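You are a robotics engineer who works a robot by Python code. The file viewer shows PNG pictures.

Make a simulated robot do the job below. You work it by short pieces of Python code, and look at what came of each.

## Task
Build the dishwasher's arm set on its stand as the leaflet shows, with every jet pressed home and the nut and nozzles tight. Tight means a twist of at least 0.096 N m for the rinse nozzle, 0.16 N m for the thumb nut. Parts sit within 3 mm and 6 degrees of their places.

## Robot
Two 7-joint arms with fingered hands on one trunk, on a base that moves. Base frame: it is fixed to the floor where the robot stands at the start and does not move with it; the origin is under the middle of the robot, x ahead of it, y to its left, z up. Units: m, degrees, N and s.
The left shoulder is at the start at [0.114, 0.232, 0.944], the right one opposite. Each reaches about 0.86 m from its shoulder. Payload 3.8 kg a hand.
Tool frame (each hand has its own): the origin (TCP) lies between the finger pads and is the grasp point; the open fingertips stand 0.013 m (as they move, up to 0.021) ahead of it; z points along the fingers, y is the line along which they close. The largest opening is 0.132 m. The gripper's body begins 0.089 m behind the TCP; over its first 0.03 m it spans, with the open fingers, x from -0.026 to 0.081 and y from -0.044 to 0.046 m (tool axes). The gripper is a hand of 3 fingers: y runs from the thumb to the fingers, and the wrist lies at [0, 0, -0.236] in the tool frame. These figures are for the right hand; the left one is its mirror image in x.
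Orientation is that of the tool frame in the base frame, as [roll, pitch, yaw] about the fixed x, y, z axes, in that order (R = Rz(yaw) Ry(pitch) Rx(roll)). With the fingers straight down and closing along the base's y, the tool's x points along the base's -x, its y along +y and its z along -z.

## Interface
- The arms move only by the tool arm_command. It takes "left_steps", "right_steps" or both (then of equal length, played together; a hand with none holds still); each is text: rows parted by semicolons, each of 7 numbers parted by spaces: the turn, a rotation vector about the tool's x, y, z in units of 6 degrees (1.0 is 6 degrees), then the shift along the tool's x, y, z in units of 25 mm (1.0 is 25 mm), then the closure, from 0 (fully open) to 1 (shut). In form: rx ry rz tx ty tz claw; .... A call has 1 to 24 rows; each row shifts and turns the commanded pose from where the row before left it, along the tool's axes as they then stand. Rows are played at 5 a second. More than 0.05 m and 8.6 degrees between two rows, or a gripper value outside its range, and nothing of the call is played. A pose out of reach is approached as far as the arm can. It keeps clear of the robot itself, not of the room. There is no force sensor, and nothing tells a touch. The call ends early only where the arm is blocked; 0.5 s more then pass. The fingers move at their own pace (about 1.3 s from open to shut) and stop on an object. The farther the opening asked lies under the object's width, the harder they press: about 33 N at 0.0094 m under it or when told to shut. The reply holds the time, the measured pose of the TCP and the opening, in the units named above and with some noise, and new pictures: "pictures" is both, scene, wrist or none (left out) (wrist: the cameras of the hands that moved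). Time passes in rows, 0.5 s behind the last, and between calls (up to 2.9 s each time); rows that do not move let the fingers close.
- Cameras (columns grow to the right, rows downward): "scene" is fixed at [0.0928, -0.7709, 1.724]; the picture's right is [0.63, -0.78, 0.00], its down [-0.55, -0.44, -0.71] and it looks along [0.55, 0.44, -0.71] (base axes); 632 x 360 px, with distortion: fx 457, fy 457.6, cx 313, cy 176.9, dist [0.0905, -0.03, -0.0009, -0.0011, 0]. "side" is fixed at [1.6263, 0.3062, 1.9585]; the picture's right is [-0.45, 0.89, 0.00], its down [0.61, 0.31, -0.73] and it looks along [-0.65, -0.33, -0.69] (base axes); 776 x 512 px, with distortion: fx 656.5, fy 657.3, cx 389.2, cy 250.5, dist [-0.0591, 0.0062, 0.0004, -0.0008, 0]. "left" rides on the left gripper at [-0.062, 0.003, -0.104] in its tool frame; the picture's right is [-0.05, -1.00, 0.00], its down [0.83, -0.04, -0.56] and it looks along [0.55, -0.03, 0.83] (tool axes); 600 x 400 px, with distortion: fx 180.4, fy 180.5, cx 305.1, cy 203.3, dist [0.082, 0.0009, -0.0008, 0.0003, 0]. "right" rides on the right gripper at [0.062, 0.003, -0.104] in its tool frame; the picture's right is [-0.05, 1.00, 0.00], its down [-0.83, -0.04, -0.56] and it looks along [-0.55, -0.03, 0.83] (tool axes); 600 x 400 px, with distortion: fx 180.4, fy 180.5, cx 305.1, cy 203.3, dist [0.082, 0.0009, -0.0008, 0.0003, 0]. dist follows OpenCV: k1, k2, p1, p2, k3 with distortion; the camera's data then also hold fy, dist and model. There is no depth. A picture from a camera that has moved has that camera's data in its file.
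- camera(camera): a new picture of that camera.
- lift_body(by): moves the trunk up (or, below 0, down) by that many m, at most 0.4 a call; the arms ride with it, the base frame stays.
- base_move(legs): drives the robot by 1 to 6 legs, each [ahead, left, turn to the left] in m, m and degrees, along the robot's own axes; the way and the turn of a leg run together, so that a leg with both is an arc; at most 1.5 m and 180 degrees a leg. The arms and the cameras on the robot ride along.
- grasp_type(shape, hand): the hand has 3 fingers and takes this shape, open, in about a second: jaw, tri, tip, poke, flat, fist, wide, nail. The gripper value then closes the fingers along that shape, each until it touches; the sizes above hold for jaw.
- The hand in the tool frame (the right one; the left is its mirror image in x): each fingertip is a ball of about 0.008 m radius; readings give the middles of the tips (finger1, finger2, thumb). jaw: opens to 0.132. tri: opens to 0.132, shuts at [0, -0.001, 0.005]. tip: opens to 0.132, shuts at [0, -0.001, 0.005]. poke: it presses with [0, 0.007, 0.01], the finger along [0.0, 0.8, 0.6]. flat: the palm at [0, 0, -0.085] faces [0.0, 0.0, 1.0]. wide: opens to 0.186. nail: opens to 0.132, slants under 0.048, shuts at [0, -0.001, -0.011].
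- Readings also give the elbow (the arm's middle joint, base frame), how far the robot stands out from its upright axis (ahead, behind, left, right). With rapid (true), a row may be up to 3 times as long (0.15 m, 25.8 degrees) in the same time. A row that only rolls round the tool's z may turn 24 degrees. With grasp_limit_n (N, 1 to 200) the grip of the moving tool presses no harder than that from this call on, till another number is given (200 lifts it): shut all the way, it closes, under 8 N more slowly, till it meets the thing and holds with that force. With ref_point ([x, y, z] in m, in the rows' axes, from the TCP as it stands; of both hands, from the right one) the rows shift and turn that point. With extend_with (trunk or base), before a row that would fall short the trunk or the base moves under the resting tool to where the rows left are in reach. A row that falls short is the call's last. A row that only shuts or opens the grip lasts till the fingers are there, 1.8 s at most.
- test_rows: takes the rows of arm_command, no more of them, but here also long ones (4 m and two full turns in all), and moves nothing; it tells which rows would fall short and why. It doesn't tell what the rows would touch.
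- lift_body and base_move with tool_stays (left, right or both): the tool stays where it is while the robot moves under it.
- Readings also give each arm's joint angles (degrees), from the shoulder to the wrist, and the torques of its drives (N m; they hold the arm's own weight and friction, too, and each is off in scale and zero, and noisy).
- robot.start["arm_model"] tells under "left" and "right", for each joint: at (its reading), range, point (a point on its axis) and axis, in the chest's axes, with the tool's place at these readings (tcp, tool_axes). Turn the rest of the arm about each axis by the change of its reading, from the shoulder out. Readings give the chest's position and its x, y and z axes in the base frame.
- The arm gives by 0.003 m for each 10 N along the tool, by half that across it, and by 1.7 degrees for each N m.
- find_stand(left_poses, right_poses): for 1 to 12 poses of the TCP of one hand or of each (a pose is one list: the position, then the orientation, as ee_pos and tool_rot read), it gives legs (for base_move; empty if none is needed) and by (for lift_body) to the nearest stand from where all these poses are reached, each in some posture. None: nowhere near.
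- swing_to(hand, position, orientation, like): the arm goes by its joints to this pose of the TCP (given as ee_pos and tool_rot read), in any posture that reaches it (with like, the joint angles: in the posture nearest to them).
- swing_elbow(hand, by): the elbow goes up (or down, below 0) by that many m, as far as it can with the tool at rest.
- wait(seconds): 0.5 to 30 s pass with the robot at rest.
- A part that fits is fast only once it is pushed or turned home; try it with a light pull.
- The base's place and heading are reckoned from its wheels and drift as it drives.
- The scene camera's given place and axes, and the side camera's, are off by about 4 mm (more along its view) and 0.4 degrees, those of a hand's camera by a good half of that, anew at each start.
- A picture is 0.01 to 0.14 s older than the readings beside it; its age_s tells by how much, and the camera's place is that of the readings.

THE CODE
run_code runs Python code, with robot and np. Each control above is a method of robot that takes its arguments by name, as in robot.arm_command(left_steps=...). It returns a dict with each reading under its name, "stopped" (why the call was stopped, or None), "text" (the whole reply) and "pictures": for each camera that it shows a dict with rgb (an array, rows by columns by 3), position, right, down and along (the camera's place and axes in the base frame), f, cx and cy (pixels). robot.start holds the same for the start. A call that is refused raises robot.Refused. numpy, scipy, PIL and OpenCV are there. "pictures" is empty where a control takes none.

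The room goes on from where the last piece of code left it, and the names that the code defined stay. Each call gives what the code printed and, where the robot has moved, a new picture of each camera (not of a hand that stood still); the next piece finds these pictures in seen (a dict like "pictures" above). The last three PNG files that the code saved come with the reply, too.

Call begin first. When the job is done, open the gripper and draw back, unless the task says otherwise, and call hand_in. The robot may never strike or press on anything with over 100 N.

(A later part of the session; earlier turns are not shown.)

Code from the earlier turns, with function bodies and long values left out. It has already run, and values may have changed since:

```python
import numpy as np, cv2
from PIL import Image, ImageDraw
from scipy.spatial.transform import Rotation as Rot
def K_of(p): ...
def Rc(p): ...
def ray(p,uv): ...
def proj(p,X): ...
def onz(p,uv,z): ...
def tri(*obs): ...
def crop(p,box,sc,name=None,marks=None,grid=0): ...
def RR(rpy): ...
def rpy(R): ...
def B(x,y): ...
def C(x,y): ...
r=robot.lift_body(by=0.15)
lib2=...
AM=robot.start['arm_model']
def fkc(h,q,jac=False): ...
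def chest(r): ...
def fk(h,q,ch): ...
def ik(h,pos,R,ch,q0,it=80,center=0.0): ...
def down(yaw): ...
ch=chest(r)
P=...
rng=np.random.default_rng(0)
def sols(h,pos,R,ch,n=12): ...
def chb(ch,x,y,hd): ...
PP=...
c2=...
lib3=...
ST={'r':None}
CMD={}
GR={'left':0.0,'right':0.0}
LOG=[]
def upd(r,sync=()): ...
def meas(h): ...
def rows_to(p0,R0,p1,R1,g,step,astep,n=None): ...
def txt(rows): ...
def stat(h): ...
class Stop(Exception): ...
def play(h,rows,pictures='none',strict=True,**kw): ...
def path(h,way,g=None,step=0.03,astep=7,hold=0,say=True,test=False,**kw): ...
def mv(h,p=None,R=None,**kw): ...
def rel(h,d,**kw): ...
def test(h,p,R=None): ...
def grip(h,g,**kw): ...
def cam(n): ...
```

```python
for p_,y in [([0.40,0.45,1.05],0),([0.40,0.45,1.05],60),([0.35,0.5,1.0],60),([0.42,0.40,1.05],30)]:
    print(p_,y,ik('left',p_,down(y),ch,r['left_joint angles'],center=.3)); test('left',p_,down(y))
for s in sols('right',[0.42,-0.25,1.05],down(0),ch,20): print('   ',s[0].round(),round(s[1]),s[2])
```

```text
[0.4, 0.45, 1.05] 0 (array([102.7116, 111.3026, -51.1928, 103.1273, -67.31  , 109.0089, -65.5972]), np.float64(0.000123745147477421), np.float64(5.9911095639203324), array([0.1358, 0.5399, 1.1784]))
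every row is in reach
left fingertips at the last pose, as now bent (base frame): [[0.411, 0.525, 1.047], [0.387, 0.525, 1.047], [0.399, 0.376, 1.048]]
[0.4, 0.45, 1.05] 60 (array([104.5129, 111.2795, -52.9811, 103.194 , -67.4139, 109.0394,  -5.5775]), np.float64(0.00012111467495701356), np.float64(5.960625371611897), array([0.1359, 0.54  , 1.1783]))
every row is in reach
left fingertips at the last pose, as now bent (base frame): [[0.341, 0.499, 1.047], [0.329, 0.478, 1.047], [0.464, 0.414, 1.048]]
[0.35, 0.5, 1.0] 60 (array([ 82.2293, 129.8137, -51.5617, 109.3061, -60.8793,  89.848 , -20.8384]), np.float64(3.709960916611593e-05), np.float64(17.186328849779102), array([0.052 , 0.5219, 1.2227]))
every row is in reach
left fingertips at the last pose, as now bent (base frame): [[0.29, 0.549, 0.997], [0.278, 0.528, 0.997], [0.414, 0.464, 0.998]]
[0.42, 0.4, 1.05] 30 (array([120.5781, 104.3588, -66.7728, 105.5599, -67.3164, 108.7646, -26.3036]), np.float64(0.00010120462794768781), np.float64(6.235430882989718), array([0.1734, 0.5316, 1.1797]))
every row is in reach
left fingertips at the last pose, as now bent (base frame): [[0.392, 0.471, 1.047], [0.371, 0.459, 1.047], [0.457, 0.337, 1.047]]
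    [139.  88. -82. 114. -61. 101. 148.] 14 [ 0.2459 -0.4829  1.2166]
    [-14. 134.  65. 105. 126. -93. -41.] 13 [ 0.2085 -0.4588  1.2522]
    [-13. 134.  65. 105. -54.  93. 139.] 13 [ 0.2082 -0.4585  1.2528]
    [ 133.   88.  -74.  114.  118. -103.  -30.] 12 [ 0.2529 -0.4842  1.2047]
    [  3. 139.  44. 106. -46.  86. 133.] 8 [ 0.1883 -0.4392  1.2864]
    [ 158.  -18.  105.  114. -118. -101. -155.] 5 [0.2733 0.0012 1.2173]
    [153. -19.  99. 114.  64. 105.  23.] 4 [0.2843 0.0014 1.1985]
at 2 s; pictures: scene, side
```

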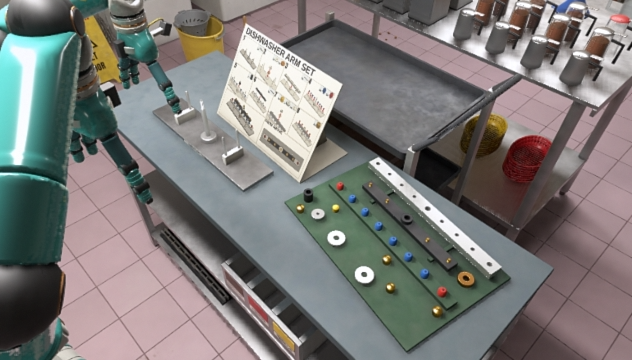

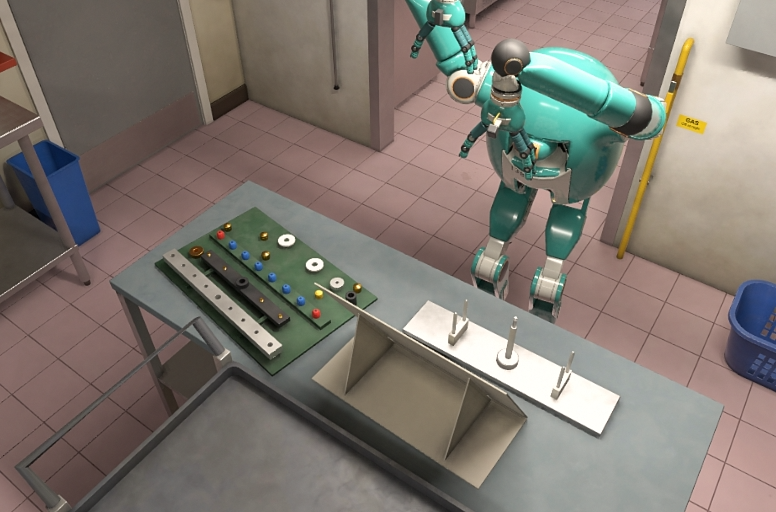

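```python
mv('left',[0.35,0.5,1.02],down(30))
test('right',[0.40,-0.30,1.06],down(0))
mv('right',[0.40,-0.30,1.06],down(0))
print(ST['r']['text'])
```

```text
left t=6.6 p=[0.351  0.5032 1.0206] rpy=[ 179.9    0.  -150. ] open=0.132 q=[132.4, 123.1, -86.1, 108.1, -72.3, 107.2, -44.8] err_mm=[1.  3.2 0.6] errdeg=[ 0.1  0.  -0. ]
every row is in reach
right fingertips at the last pose, as now bent (base frame): [[0.388, -0.226, 1.055], [0.412, -0.226, 1.055], [0.4, -0.375, 1.056]]
right t=8.6 p=[ 0.4002 -0.3001  1.0594] rpy=[-180.    -0.1  179.9] open=0.1318 q=[15.6, 132.8, 31.0, 107.9, -47.4, 89.7, 128.3] err_mm=[ 0.2 -0.1 -0.6] errdeg=[ 0.   0.1 -0.1]
time_s: 8.6
left_ee_pos: [0.3509, 0.5012, 1.023]
left_tool_rot: [179.8, 0.2, -149.9]
left_opening: 0.132
left_shape: jaw
left_fingertips: [[-0.012, 0.0737, 0.0042], [0.0124, 0.0734, 0.0044], [0.0001, -0.0753, 0.0042]]
left_joint angles: [132.7, 123.1, -85.5, 108.0, -72.2, 107.8, -44.6]
left_joint torques: [3.98, -3.66, 5.9, -2.76, -0.15, 0.06, -0.18]
left_elbow: [0.0713, 0.5489, 1.1596]
right_ee_pos: [0.4002, -0.3001, 1.0594]
right_tool_rot: [-180.0, -0.1, 179.9]
right_opening: 0.1318
right_shape: jaw
right_fingertips: [[0.012, 0.0749, 0.0052], [-0.013, 0.0739, 0.0051], [-0.0004, -0.075, 0.004]]
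right_joint angles: [15.6, 132.8, 31.0, 107.9, -47.4, 89.7, 128.3]
right_joint torques: [8.17, 6.26, 5.2, -3.55, -0.11, 0.03, 0.13]
right_elbow: [0.1525, -0.4716, 1.2765]
right joints allow a turn about the tool's z of: [50.0, -310.0]
trunk travel left (down, up): [-0.375, 0.107]
robot x, y, heading: [-0.0032, 0.0003, 0.2]
stands out: [0.452, 0.28, 0.615, 0.549]
chest position: [0.0413, 0.0004, 1.0739]
chest axes: [[0.8925, 0.0, -0.4511], [0.0, 1.0, 0.0], [0.4511, 0.0, 0.8925]]
at 9 s; pictures: scene, right, left, side
```

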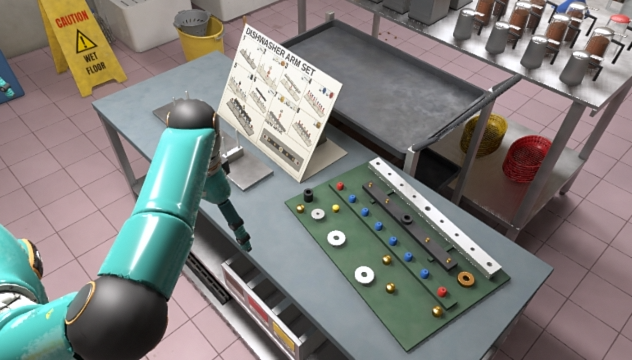

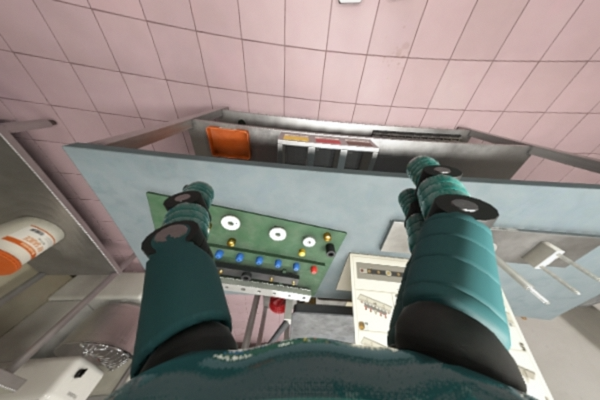

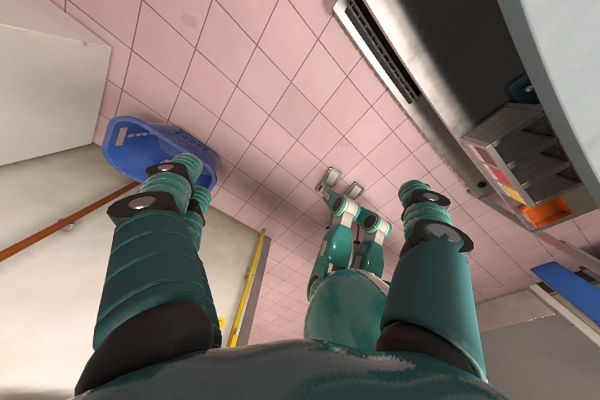

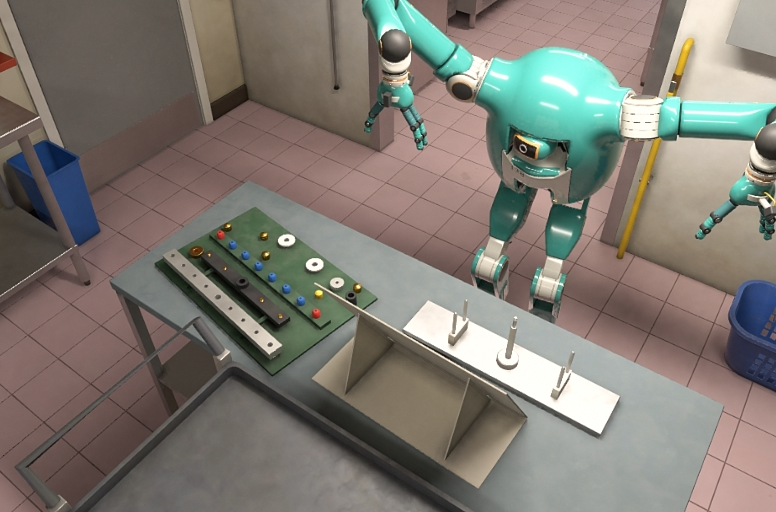

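```python
def ony(p,uv,y):
    d=ray(p,uv); o=p['position']; return o+d*(y-o[1])/d[1]
L=seen['left']; sd2=seen['side']
print('kneeL',tri((L,(345,207)),(sd2,(546,283))))
print('kneeR',tri((L,(371,225)),(sd2,(489,263))))
print('chestcam',ony(sd2,(523,148),0.02),'chin',ony(sd2,(528,178),0.0))
crop(L,(280,140,460,380),4,'a.png',grid=20)
crop(sd2,(440,40,660,340),3.5,'b.png',grid=20)
```

```text
kneeL (array([0.0839, 0.0978, 0.4138]), [2.2, 3.27])
kneeR (array([ 0.0551, -0.1093,  0.3858]), [2.21, 3.38])
chestcam [0.4069 0.02   1.1247] chin [0.2085 0.     0.9013]
at 9 s; pictures: a.png, b.png
```

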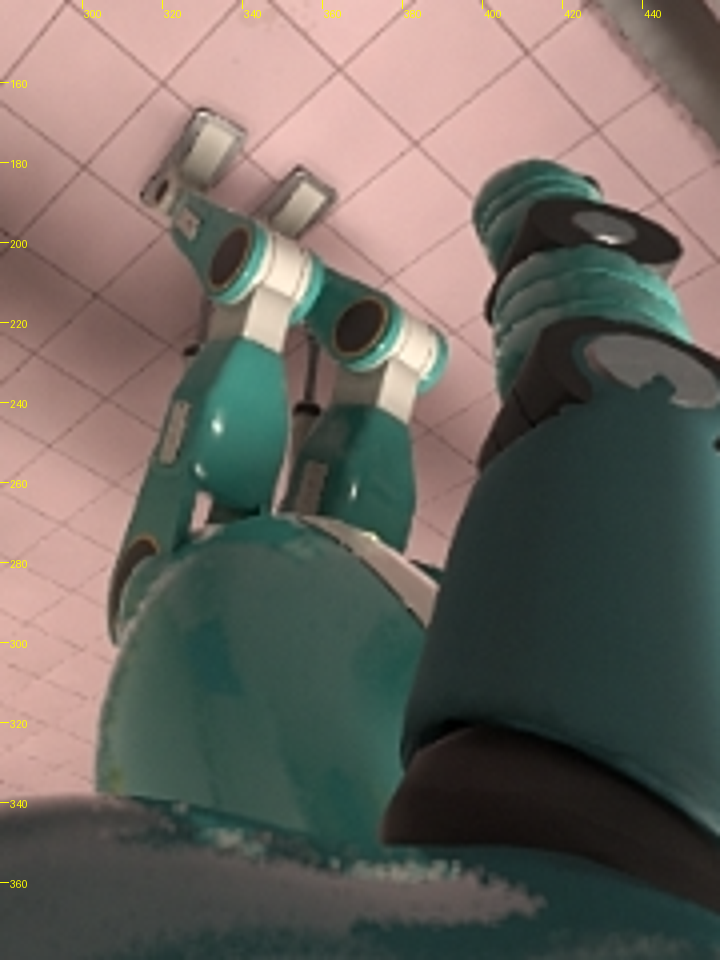

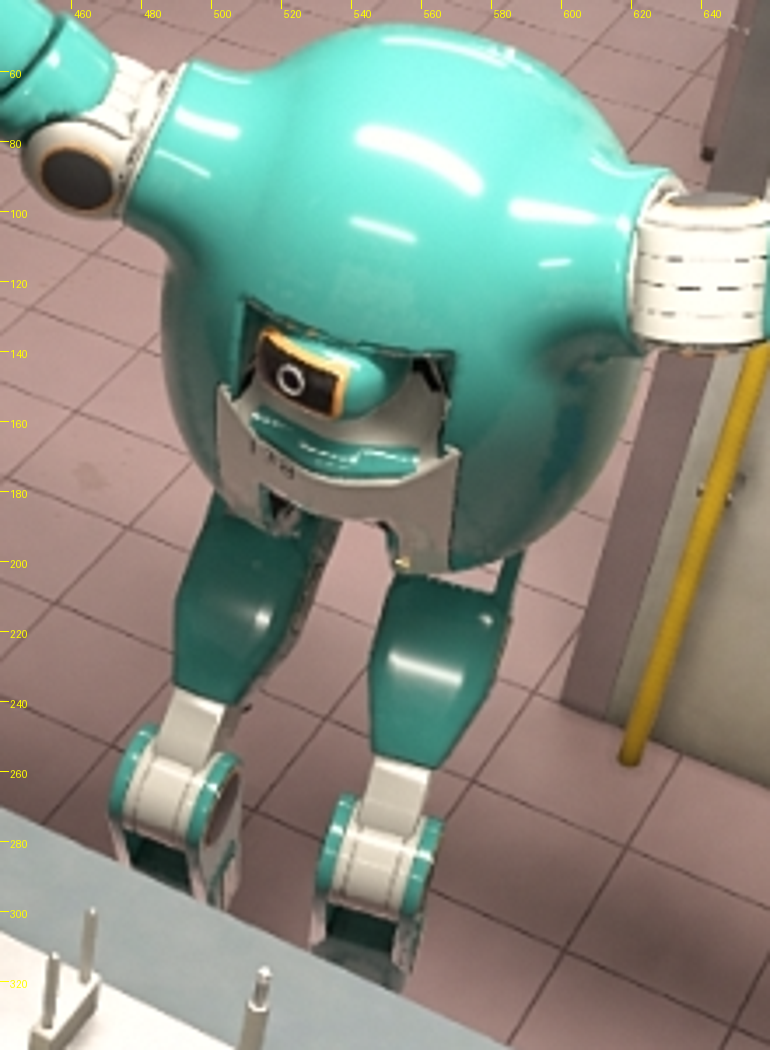

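```python
r=robot.base_move(legs=[[0.30,-0.03,0]]); upd(r,('left','right')); print(r['text'])
```

```text
time_s: 14.9
left_ee_pos: [0.6045, 0.4753, 1.0227]
left_tool_rot: [179.8, 0.2, -149.8]
left_opening: 0.132
left_shape: jaw
left_fingertips: [[-0.012, 0.0737, 0.0042], [0.0124, 0.0734, 0.0044], [0.0001, -0.0753, 0.0042]]
left_joint angles: [132.7, 123.1, -85.5, 108.0, -72.2, 107.8, -44.6]
left_joint torques: [4.1, -4.08, 6.33, -2.51, -0.12, 0.12, -0.25]
left_elbow: [0.3261, 0.5219, 1.163]
right_ee_pos: [0.6547, -0.3276, 1.0595]
right_tool_rot: [-180.0, 0.0, 180.0]
right_opening: 0.1318
right_shape: jaw
right_fingertips: [[0.012, 0.0749, 0.0052], [-0.013, 0.0739, 0.0051], [-0.0004, -0.075, 0.004]]
right_joint angles: [15.7, 132.7, 30.9, 108.1, -47.5, 89.7, 128.4]
right_joint torques: [7.71, 6.79, 5.28, -3.82, -0.01, 0.05, 0.08]
right_elbow: [0.4047, -0.4974, 1.2768]
trunk travel left (down, up): [-0.375, 0.107]
robot x, y, heading: [0.2527, -0.0262, 0.2]
stands out: [0.451, 0.28, 0.615, 0.549]
chest position: [0.296, -0.027, 1.0738]
chest axes: [[0.8925, 0.0013, -0.4511], [-0.0014, 1.0, 0.0], [0.4511, 0.0006, 0.8925]]
stopped in leg 1: the robot was blocked (the scanner: something stands in the base's way); the commanded pose is now the measured one
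at 15 s; pictures: scene, right, left, side
```

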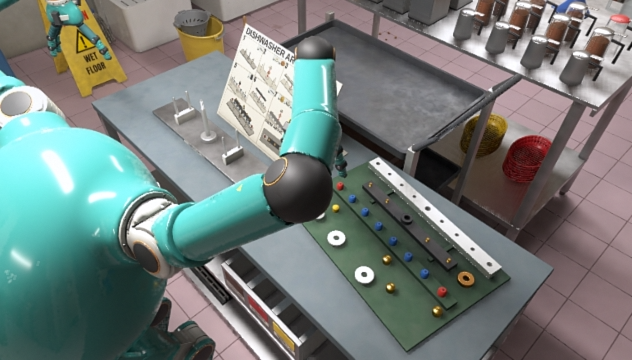

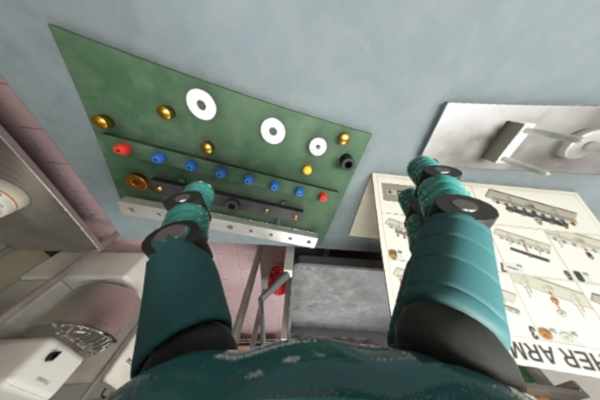

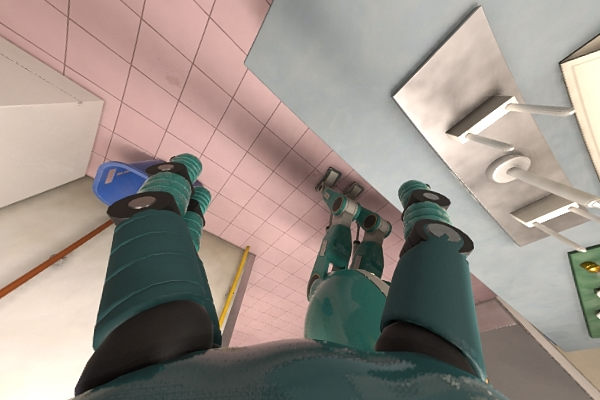

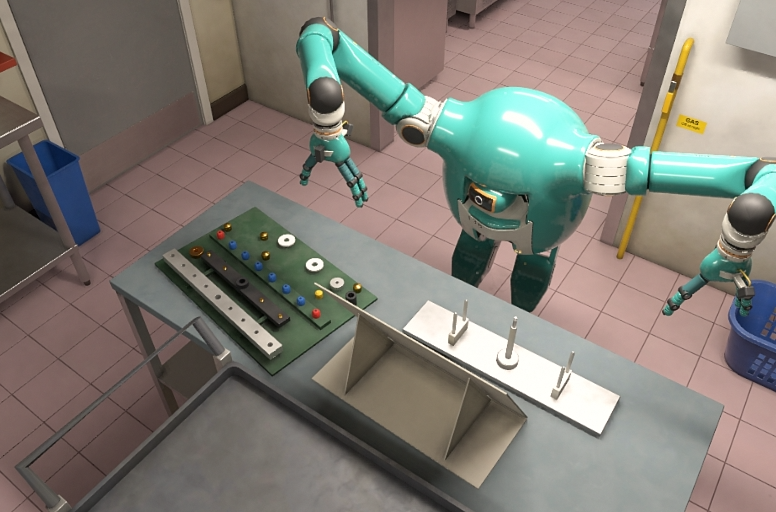

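```python
LBR=np.array([0.7712,-0.1786,0.797]);LBL=np.array([0.8451,0.2394,0.797]);LTR=np.array([0.9187,-0.2086,1.0589])
eu=(LBR-LBL)/np.linalg.norm(LBR-LBL); ev=LTR-LBR; ev-=eu*(ev@eu); print(np.linalg.norm(ev),np.linalg.norm(LBR-LBL)); ev/=np.linalg.norm(ev); en=np.cross(eu,ev); print(eu,ev,en)
CAMO={'right':np.array([0.062,0.003,-0.104]),'left':np.array([-0.062,0.003,-0.104])}
def leafpose(u,v,d,pitch=26):
    R=RR([0,0,-10])@RR([0,-pitch,0])@down(0)
    c=LBL+u*eu+v*ev+d*en
    return c-R@CAMO['right'],R
for u in (0.33,0.21,0.1):
    p,R=leafpose(u,0.21,0.18); print(p,R[:,2],(p-LBL)@en); test('right',p,R)
```

```text
0.3020479062784857 0.424482284671575
[-0.1741 -0.9847  0.    ] [ 0.4906 -0.0867  0.8671] [-0.8538  0.151   0.4982]
[ 0.8362 -0.0971  1.0025] [ 0.4317 -0.0761 -0.8988] 0.05912352189845419
right hand would fall short: row 2, 3 (row 2: joint 2 at its end (1 is at the shoulder); short by 0.025 m and 2.0 degrees; another posture of the arm reaches the last pose; with extend_with the robot looks for a place from which the rows are in reach)
right fingertips at the last pose, as now bent (base frame): [[0.841, -0.023, 0.992], [0.862, -0.026, 1.003], [0.825, -0.171, 0.999]]
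[0.8571 0.021  1.0025] [ 0.4317 -0.0761 -0.8988] 0.059123521898454226
right hand would fall short: row 3, 4, 5 (row 3: joint 2 at its end (1 is at the shoulder); short by 0.08 m and 6.0 degrees; another posture of the arm reaches the last pose; with extend_with the robot looks for a place from which the rows are in reach)
right fingertips at the last pose, as now bent (base frame): [[0.862, 0.096, 0.992], [0.883, 0.092, 1.003], [0.846, -0.053, 0.999]]
[0.8763 0.1293 1.0025] [ 0.4317 -0.0761 -0.8988] 0.059123521898454254
right hand would fall short: row 2, 3, 4, 5, 6 (row 2: joint 2 at its end (1 is at the shoulder); short by 0.012 m and 0.0 degrees; another posture of the arm reaches the last pose; with extend_with the robot looks for a place from which the rows are in reach)
right fingertips at the last pose, as now bent (base frame): [[0.88, 0.204, 0.992], [0.902, 0.2, 1.003], [0.865, 0.055, 0.999]]
at 15 s; pictures: scene, side
```

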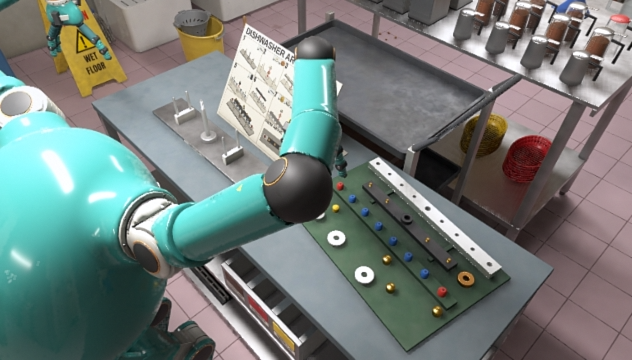

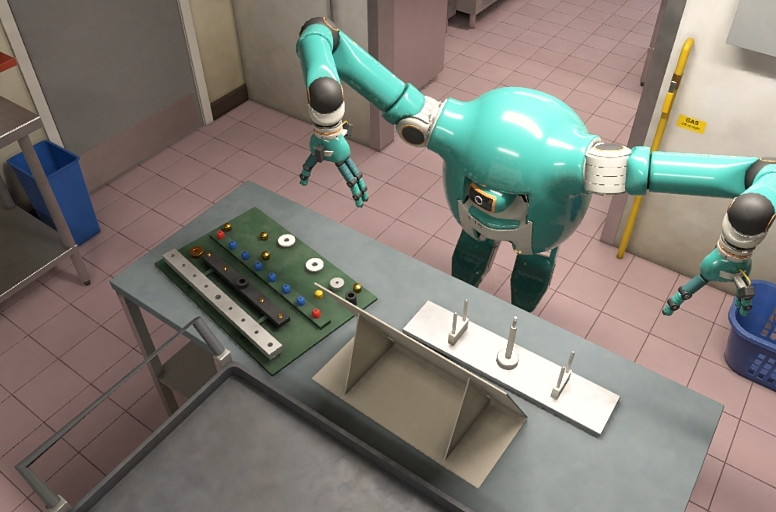

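```python
ch=chest(ST['r'])
for s in sols('right',[0.68,-0.42,1.02],down(0),ch,25): print('   ',s[0].round(),round(s[1]),s[2])
for u in (0.33,0.21,0.1):
    p,R=leafpose(u,0.21,0.18); print(u,ik('right',p,R,ch,[110,60,-80,100,97,-83,0],center=.3))
```

```text
[ 16. 123.  23. 102. -58.  92. 117.] 23 [ 0.4041 -0.5326  1.2319]
    [144.   3.  98. 109.  66.  97.   8.] 18 [ 0.6147 -0.1322  1.2079]
    [ -3. 118.  47. 101. 117. -97. -60.] 18 [ 0.4127 -0.5441  1.2057]
    [ -6. 118.  50. 101. -64.  98. 120.] 17 [ 0.4134 -0.5447  1.2039]
    [-17. 117.  62. 101. 115. -99. -59.] 16 [ 0.4159 -0.5471  1.1966]
    [116. 105. -67. 108. -69. 104. 124.] 11 [ 0.4278 -0.5591  1.1759]
    [ 105.  104.  -55.  108.  111. -105.  -55.] 10 [ 0.4305 -0.5602  1.1693]
0.33 (array([132.4162,  52.6473, -81.7216,  98.4394,  84.9183, -88.0648,  -5.1122]), np.float64(3.488256112904563e-05), np.float64(26.935170196213164), array([ 0.6285, -0.3586,  1.2018]))
0.21 (array([135.0645,  31.2409, -81.9163,  75.955 ,  84.2538, -88.8532,  -6.1462]), np.float64(3.576331292585107e-05), np.float64(26.14675649563557), array([ 0.6465, -0.239 ,  1.1961]))
0.1 (array([136.6239,   4.9963, -75.8291,  36.8412,  78.156 , -89.8583, -19.4514]), np.float64(7.410869392452933e-05), np.float64(25.141707197401473), array([ 0.6125, -0.0994,  1.1656]))
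at 15 s; pictures: none, as the robot has not moved
```

```python
mv('right',[0.62,-0.50,1.05],down(0))
q,e,m,el=ik('right',[0.66,-0.50,1.0],down(0),ch,[105,104,-55,108,111,-105,-55],center=.3); print(q,e,m)
try:
    r=robot.swing_to(hand='right',position=[0.66,-0.50,1.02],orientation=[180,0,180],like=[float(x) for x in q]); upd(r,('right',)); print(r['text'])
except robot.Refused as ex: print(ex)
```

```text
right t=16.9 p=[ 0.6205 -0.5001  1.0484] rpy=[179.9   0.1 180. ] open=0.1318 q=[-10.4, 103.0, 66.2, 100.4, -71.3, 115.1, 112.9] err_mm=[ 0.5 -0.1 -1.6] errdeg=[ 0.1 -0.1  0. ]
[ 86.8774 115.3421 -47.7748 103.7649 112.1725 -97.6876 -71.8024] 6.825910051360181e-05 17.31236407827045
it found no way there; nothing moved
at 17 s; pictures: scene, right, side
```

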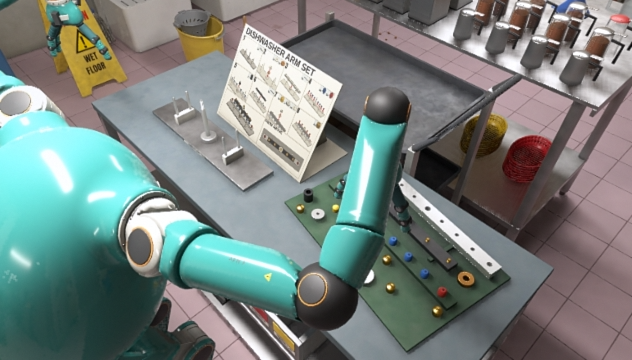

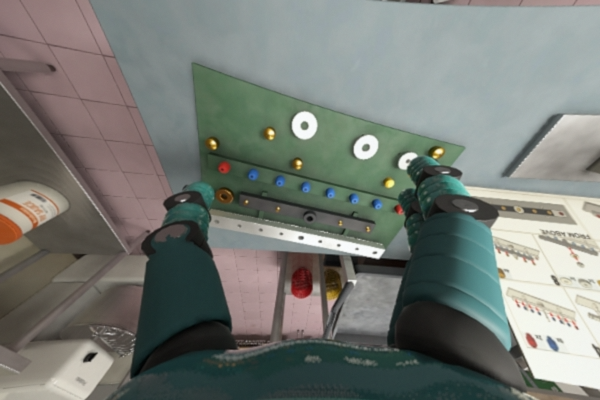

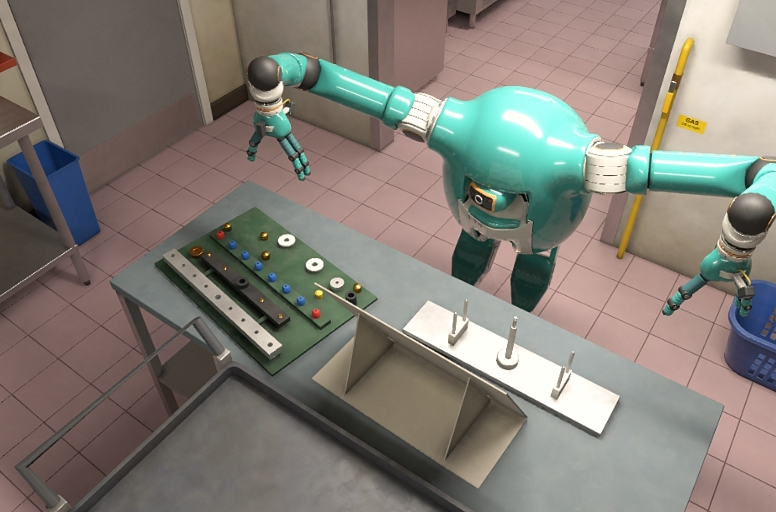

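```python
def swq(h,q):
    p,R=fk(h,q,chest(ST['r']))
    try:
        r=robot.swing_to(hand=h,position=[float(x) for x in p],orientation=[float(x) for x in rpy(R)],like=[float(x) for x in q]); upd(r,(h,)); print(stat(h),r['stopped']); return True
    except robot.Refused as ex: print('refused',ex); return False
seq=[[87,115,-48,104,-68,98,108],[87,115,-48,104,-68,55,108],[87,115,-48,104,-68,12,108],[87,115,-48,104,20,8,20],[87,115,-48,104,112,-12,-72],[87,115,-48,104,112,-55,-72],[87,115,-48,104,112,-98,-72]]
for q in seq: print(fk('right',q,ch)[0])
for q in seq:
    if not swq('right',q): break
```

```text
[ 0.6592 -0.4987  0.9978]
[ 0.8126 -0.447   1.0598]
[ 0.8846 -0.4228  1.2154]
[ 0.8709 -0.3927  1.2634]
[ 0.8846 -0.4227  1.2155]
[ 0.8126 -0.4469  1.0598]
[ 0.6593 -0.4986  0.9978]
right t=21.1 p=[ 0.6597 -0.4992  0.9978] rpy=[-179.8   -0.4 -179.2] open=0.1318 q=[-66.2, 107.5, 107.0, 97.9, -73.0, 100.4, 108.7] err_mm=[0. 0. 0.] errdeg=[0. 0. 0.] None
right t=27.1 p=[ 0.8133 -0.447   1.0643] rpy=[164.2  40.5 174.9] open=0.1318 q=[-67.2, 107.9, 105.0, 98.0, -73.6, 55.2, 108.6] err_mm=[0. 0. 0.] errdeg=[0. 0. 0.] None
right t=33.1 p=[ 0.8775 -0.4244  1.2469] rpy=[ 99.7  72.  117.9] open=0.1318 q=[-67.3, 107.9, 105.3, 97.6, -73.0, 12.7, 108.1] err_mm=[0. 0. 0.] errdeg=[0. 0. 0.] None
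right t=38.6 p=[ 0.8566 -0.3923  1.3097] rpy=[59.1 71.9 87.6] open=0.1318 q=[-59.0, 107.8, 99.9, 97.4, -6.5, 8.2, 41.5] err_mm=[0. 0. 0.] errdeg=[0. 0. 0.] None
right t=43.9 p=[ 0.8702 -0.4214  1.263 ] rpy=[ 97.   72.8 115.4] open=0.1318 q=[-41.5, 107.8, 82.1, 97.8, 103.6, -14.6, -68.3] err_mm=[0. 0. 0.] errdeg=[0. 0. 0.] None
right t=48.6 p=[ 0.8055 -0.4473  1.1137] rpy=[163.9  43.3 174.7] open=0.1318 q=[-37.4, 107.6, 79.5, 97.6, 106.5, -58.6, -70.7] err_mm=[0. 0. 0.] errdeg=[0. 0. 0.] None
right t=53.2 p=[ 0.6558 -0.4992  1.0428] rpy=[-179.8    2.7 -179.2] open=0.1318 q=[-64.6, 107.6, 105.1, 97.7, 107.0, -100.3, -71.5] err_mm=[0. 0. 0.] errdeg=[0. 0. 0.] None
at 53 s; pictures: scene, right, side
```

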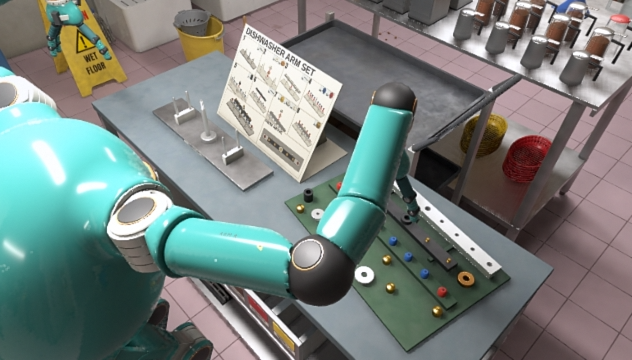

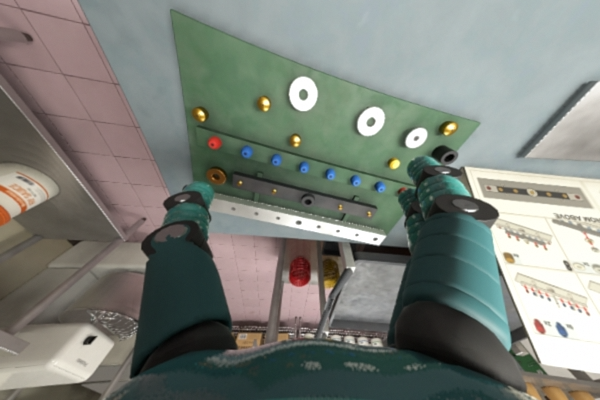

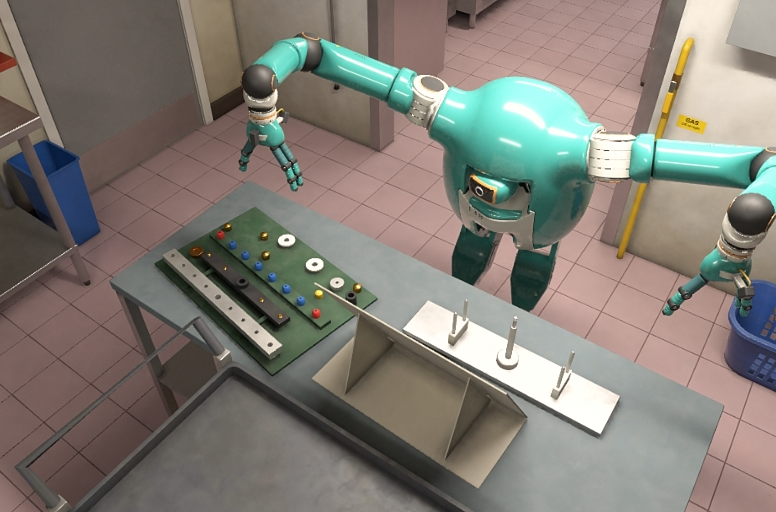

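```python
print(ST['r']['text'])
ch=chest(ST['r'])
q,e,m,el=ik('right',[0.66,-0.2,1.05],RR([0,-15,0])@down(0),ch,[120,70,-80,104,100,-90,-20],center=.3); print(q,e,m)
swq('right',q)
print(ST['r']['chest position'])
```

```text
time_s: 53.2
left_ee_pos: [0.6038, 0.4759, 1.0211]
left_tool_rot: [179.9, 0.2, -149.8]
left_opening: 0.132
left_shape: jaw
left_fingertips: [[-0.012, 0.0737, 0.0042], [0.0124, 0.0734, 0.0044], [0.0001, -0.0753, 0.0042]]
left_joint angles: [136.9, 122.6, -96.9, 109.3, -74.8, 103.8, -44.5]
left_joint torques: [4.61, -5.92, 6.97, -2.69, -0.1, 0.05, -0.17]
left_elbow: [0.3206, 0.521, 1.179]
right_ee_pos: [0.6558, -0.4992, 1.0428]
right_tool_rot: [-179.8, 2.7, -179.2]
right_opening: 0.1318
right_shape: jaw
right_fingertips: [[0.012, 0.0749, 0.0052], [-0.013, 0.0739, 0.0051], [-0.0004, -0.075, 0.004]]
right_joint angles: [-64.6, 107.6, 105.1, 97.7, 107.0, -100.3, -71.5]
right_joint torques: [6.44, -2.53, 6.72, -1.4, -0.02, -0.03, 0.08]
right_elbow: [0.364, -0.5688, 1.2056]
trunk travel left (down, up): [-0.399, 0.082]
robot x, y, heading: [0.2527, -0.0263, 0.2]
stands out: [0.439, 0.28, 0.616, 0.61]
chest position: [0.2887, -0.0274, 1.1012]
chest axes: [[0.9145, 0.0013, -0.4046], [-0.0014, 1.0, 0.0001], [0.4046, 0.0005, 0.9145]]
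[129.4591  80.1927 -70.9421 130.057  106.7085 -91.8292  -9.7712] 5.0408965557144915e-05 13.943042386935218
right t=60.1 p=[ 0.6602 -0.1992  1.0498] rpy=[-179.9   15.2 -179.9] open=0.1318 q=[101.1, 66.6, -34.1, 128.9, 100.0, -114.1, -4.6] err_mm=[0. 0. 0.] errdeg=[0. 0. 0.] None
[0.2883, -0.0266, 1.1033]
at 60 s; pictures: scene, right, side
```

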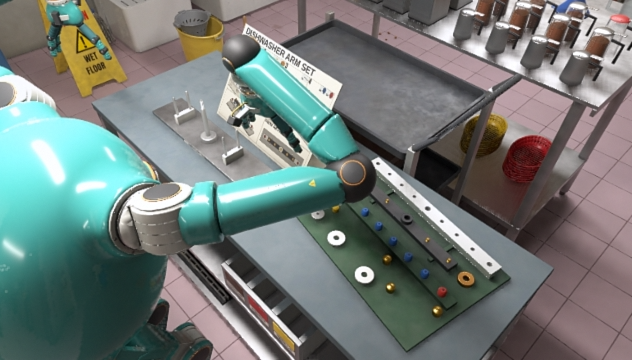

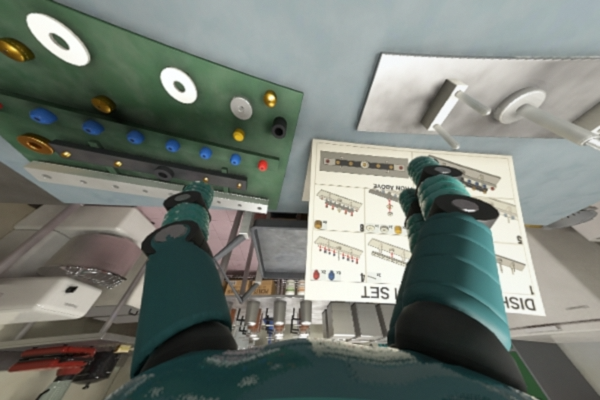

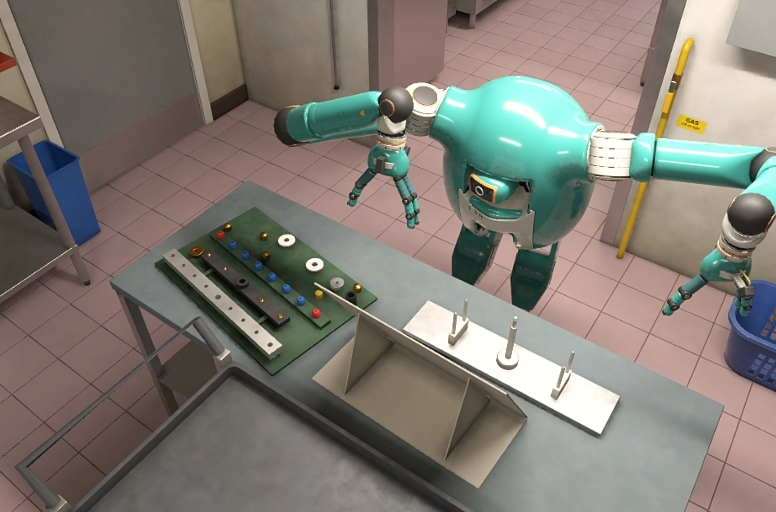

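```python
def rect(p,O,a,b,w,h,res,name=None):
    us=(np.arange(int(w/res))+.5)*res; vs=(np.arange(int(h/res))+.5)*res
    U,V=np.meshgrid(us,vs); X=O+U.reshape(-1,1)*a+V.reshape(-1,1)*b
    uv=proj(p,X).reshape(len(vs),len(us),2).astype(np.float32)
    im=cv2.remap(p['rgb'],uv[...,0],uv[...,1],cv2.INTER_CUBIC)
    if name: Image.fromarray(im).save(name)
    return im
LP=[]
p,R=leafpose(0.33,0.2,0.175); test('right',p,R)
mv('right',p,R); print(ST['r']['right_elbow'])
LP.append(cam('right'))
rect(LP[-1],LBL+0.30*ev+0.2*eu,eu,-ev,0.24,0.31,0.00025,'a.png')
```

```text
every row is in reach
right fingertips at the last pose, as now bent (base frame): [[0.84, -0.024, 0.981], [0.861, -0.027, 0.992], [0.824, -0.172, 0.987]]
right t=62.2 p=[ 0.8348 -0.0968  0.9919] rpy=[-179.9   25.4  170.1] open=0.1318 q=[117.1, 48.9, -68.3, 98.7, 75.0, -95.5, -5.9] err_mm=[-0.8  0.2  0.6] errdeg=[0.  0.6 0.1]
[0.6418, -0.3603, 1.1591]
at 62 s; pictures: scene, right, side, a.png
```

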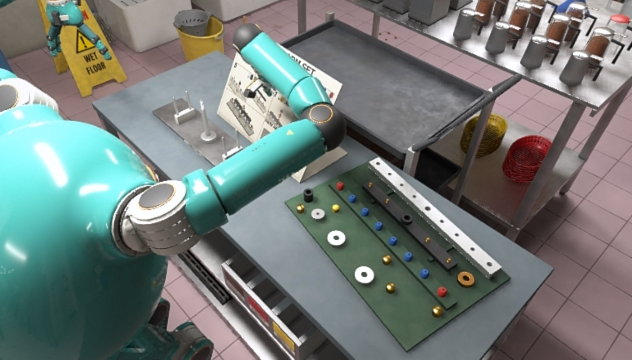

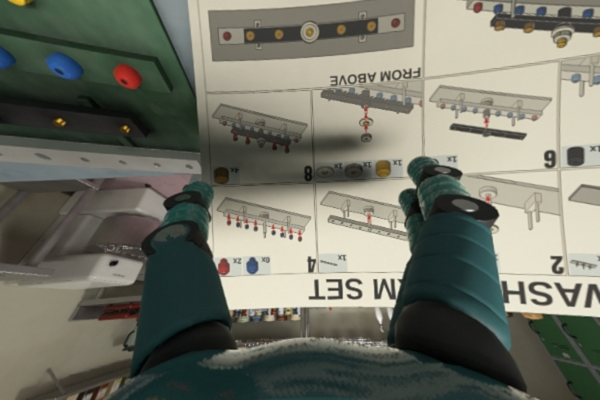

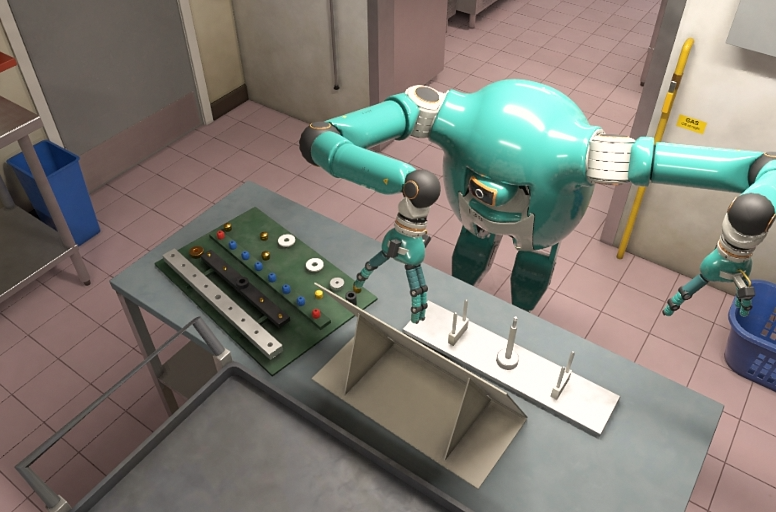

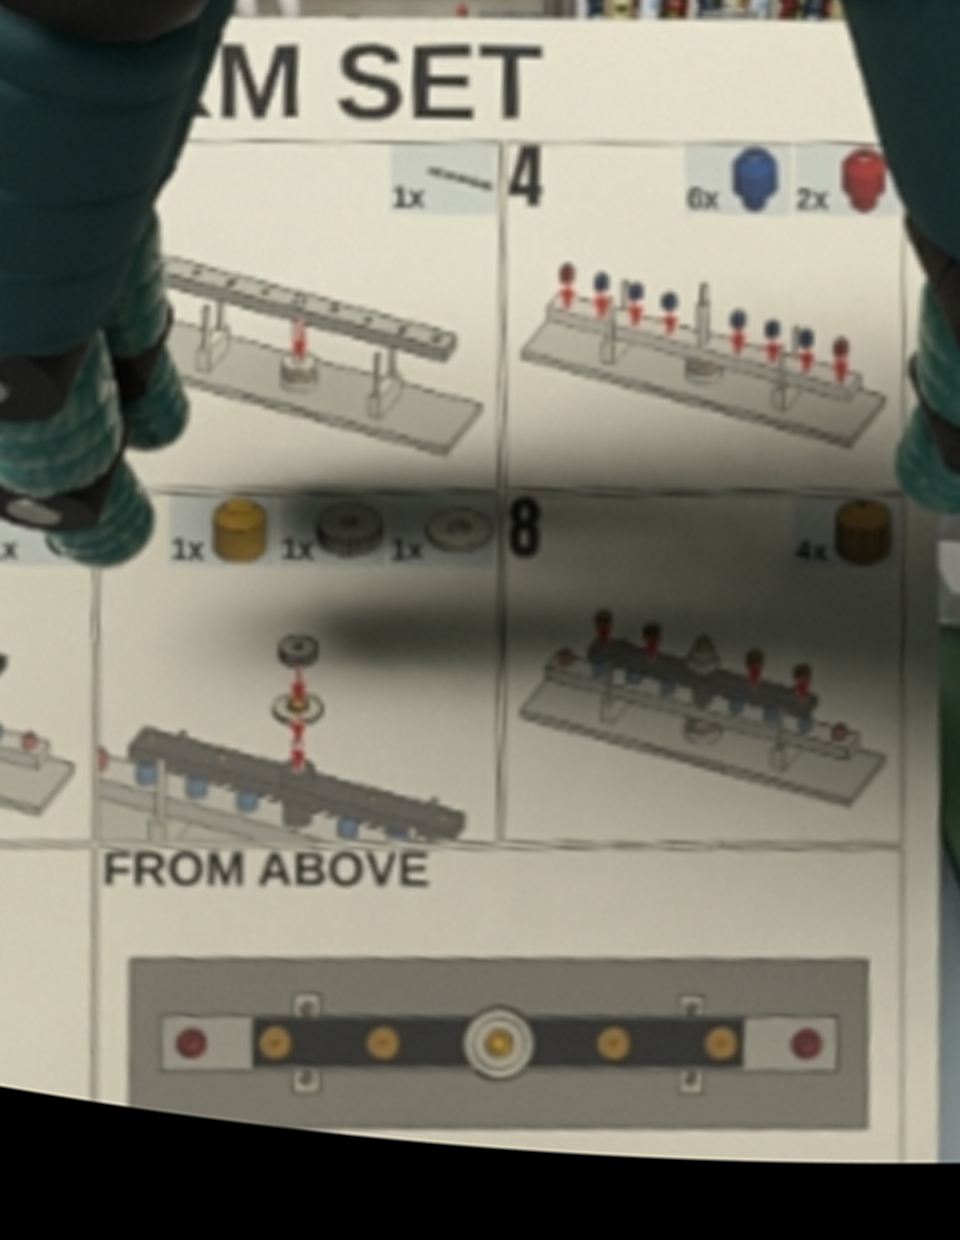

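```python
p,R=leafpose(0.21,0.2,0.175); mv('right',p,R); LP.append(cam('right'))
rect(LP[-1],LBL+0.30*ev+0.08*eu,eu,-ev,0.26,0.30,0.00022,'a.png')
p,R=leafpose(0.12,0.2,0.175); test('right',p,R)
```

```text
right t=63.4 p=[0.8553 0.0186 0.9901] rpy=[-179.9   25.7  170.1] open=0.1318 q=[124.1, 29.0, -69.7, 77.1, 72.8, -96.2, -6.9] err_mm=[-1.2 -2.5 -1.2] errdeg=[-0.   0.3  0.1]
every row is in reach
right fingertips at the last pose, as now bent (base frame): [[0.876, 0.183, 0.982], [0.898, 0.18, 0.992], [0.861, 0.035, 0.988]]
at 63 s; pictures: scene, right, side, a.png
```

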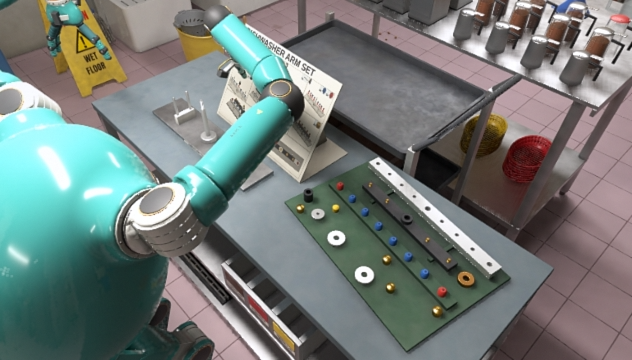

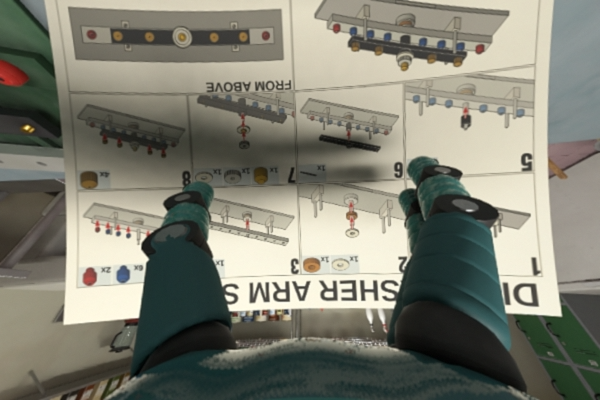

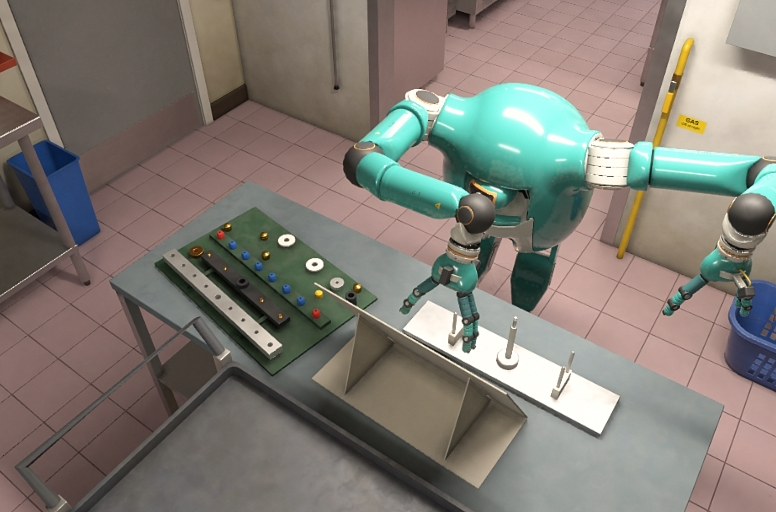

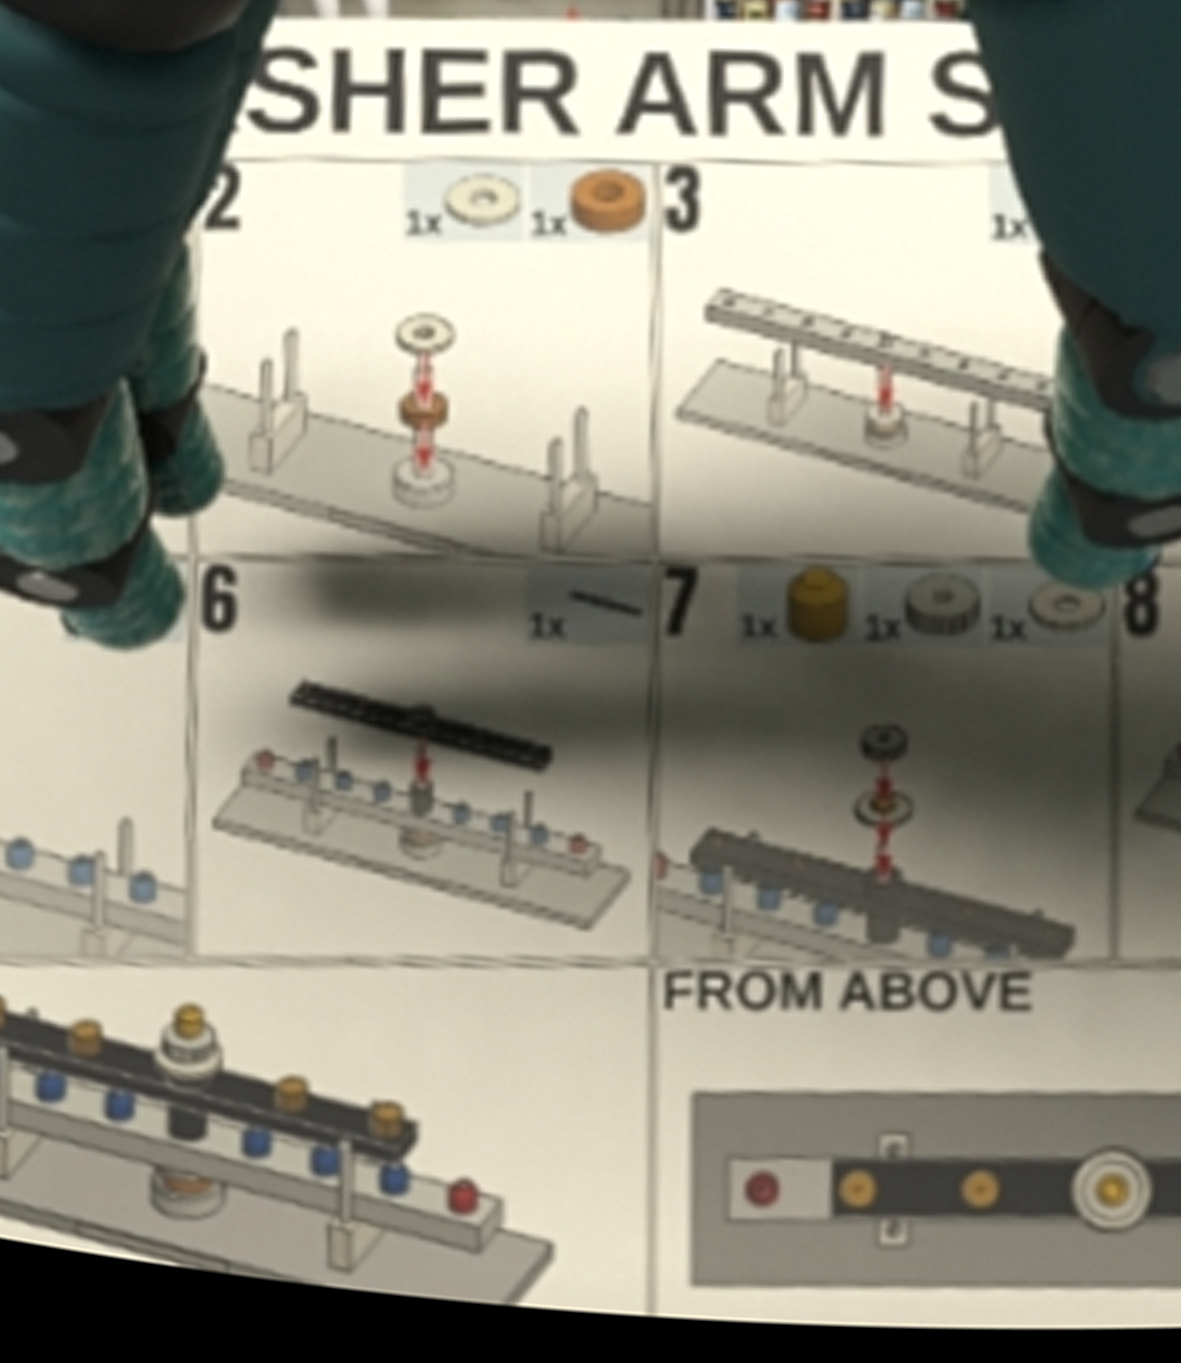

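```python
p,R=leafpose(0.115,0.2,0.175); mv('right',p,R); LP.append(cam('right'))
rect(LP[-1],LBL+0.30*ev-0.01*eu,eu,-ev,0.24,0.30,0.00022,'a.png')
print(ST['r']['chest position'])
```

```text
right t=64.6 p=[0.8733 0.1133 0.9912] rpy=[-179.9   25.5  170.1] open=0.1318 q=[131.9, 9.1, -69.9, 46.2, 71.5, -93.1, -16.1] err_mm=[ 0.3 -1.4 -0.1] errdeg=[-0.   0.5  0.1]
[0.2962, -0.0268, 1.0742]
at 65 s; pictures: scene, right, side, a.png
```

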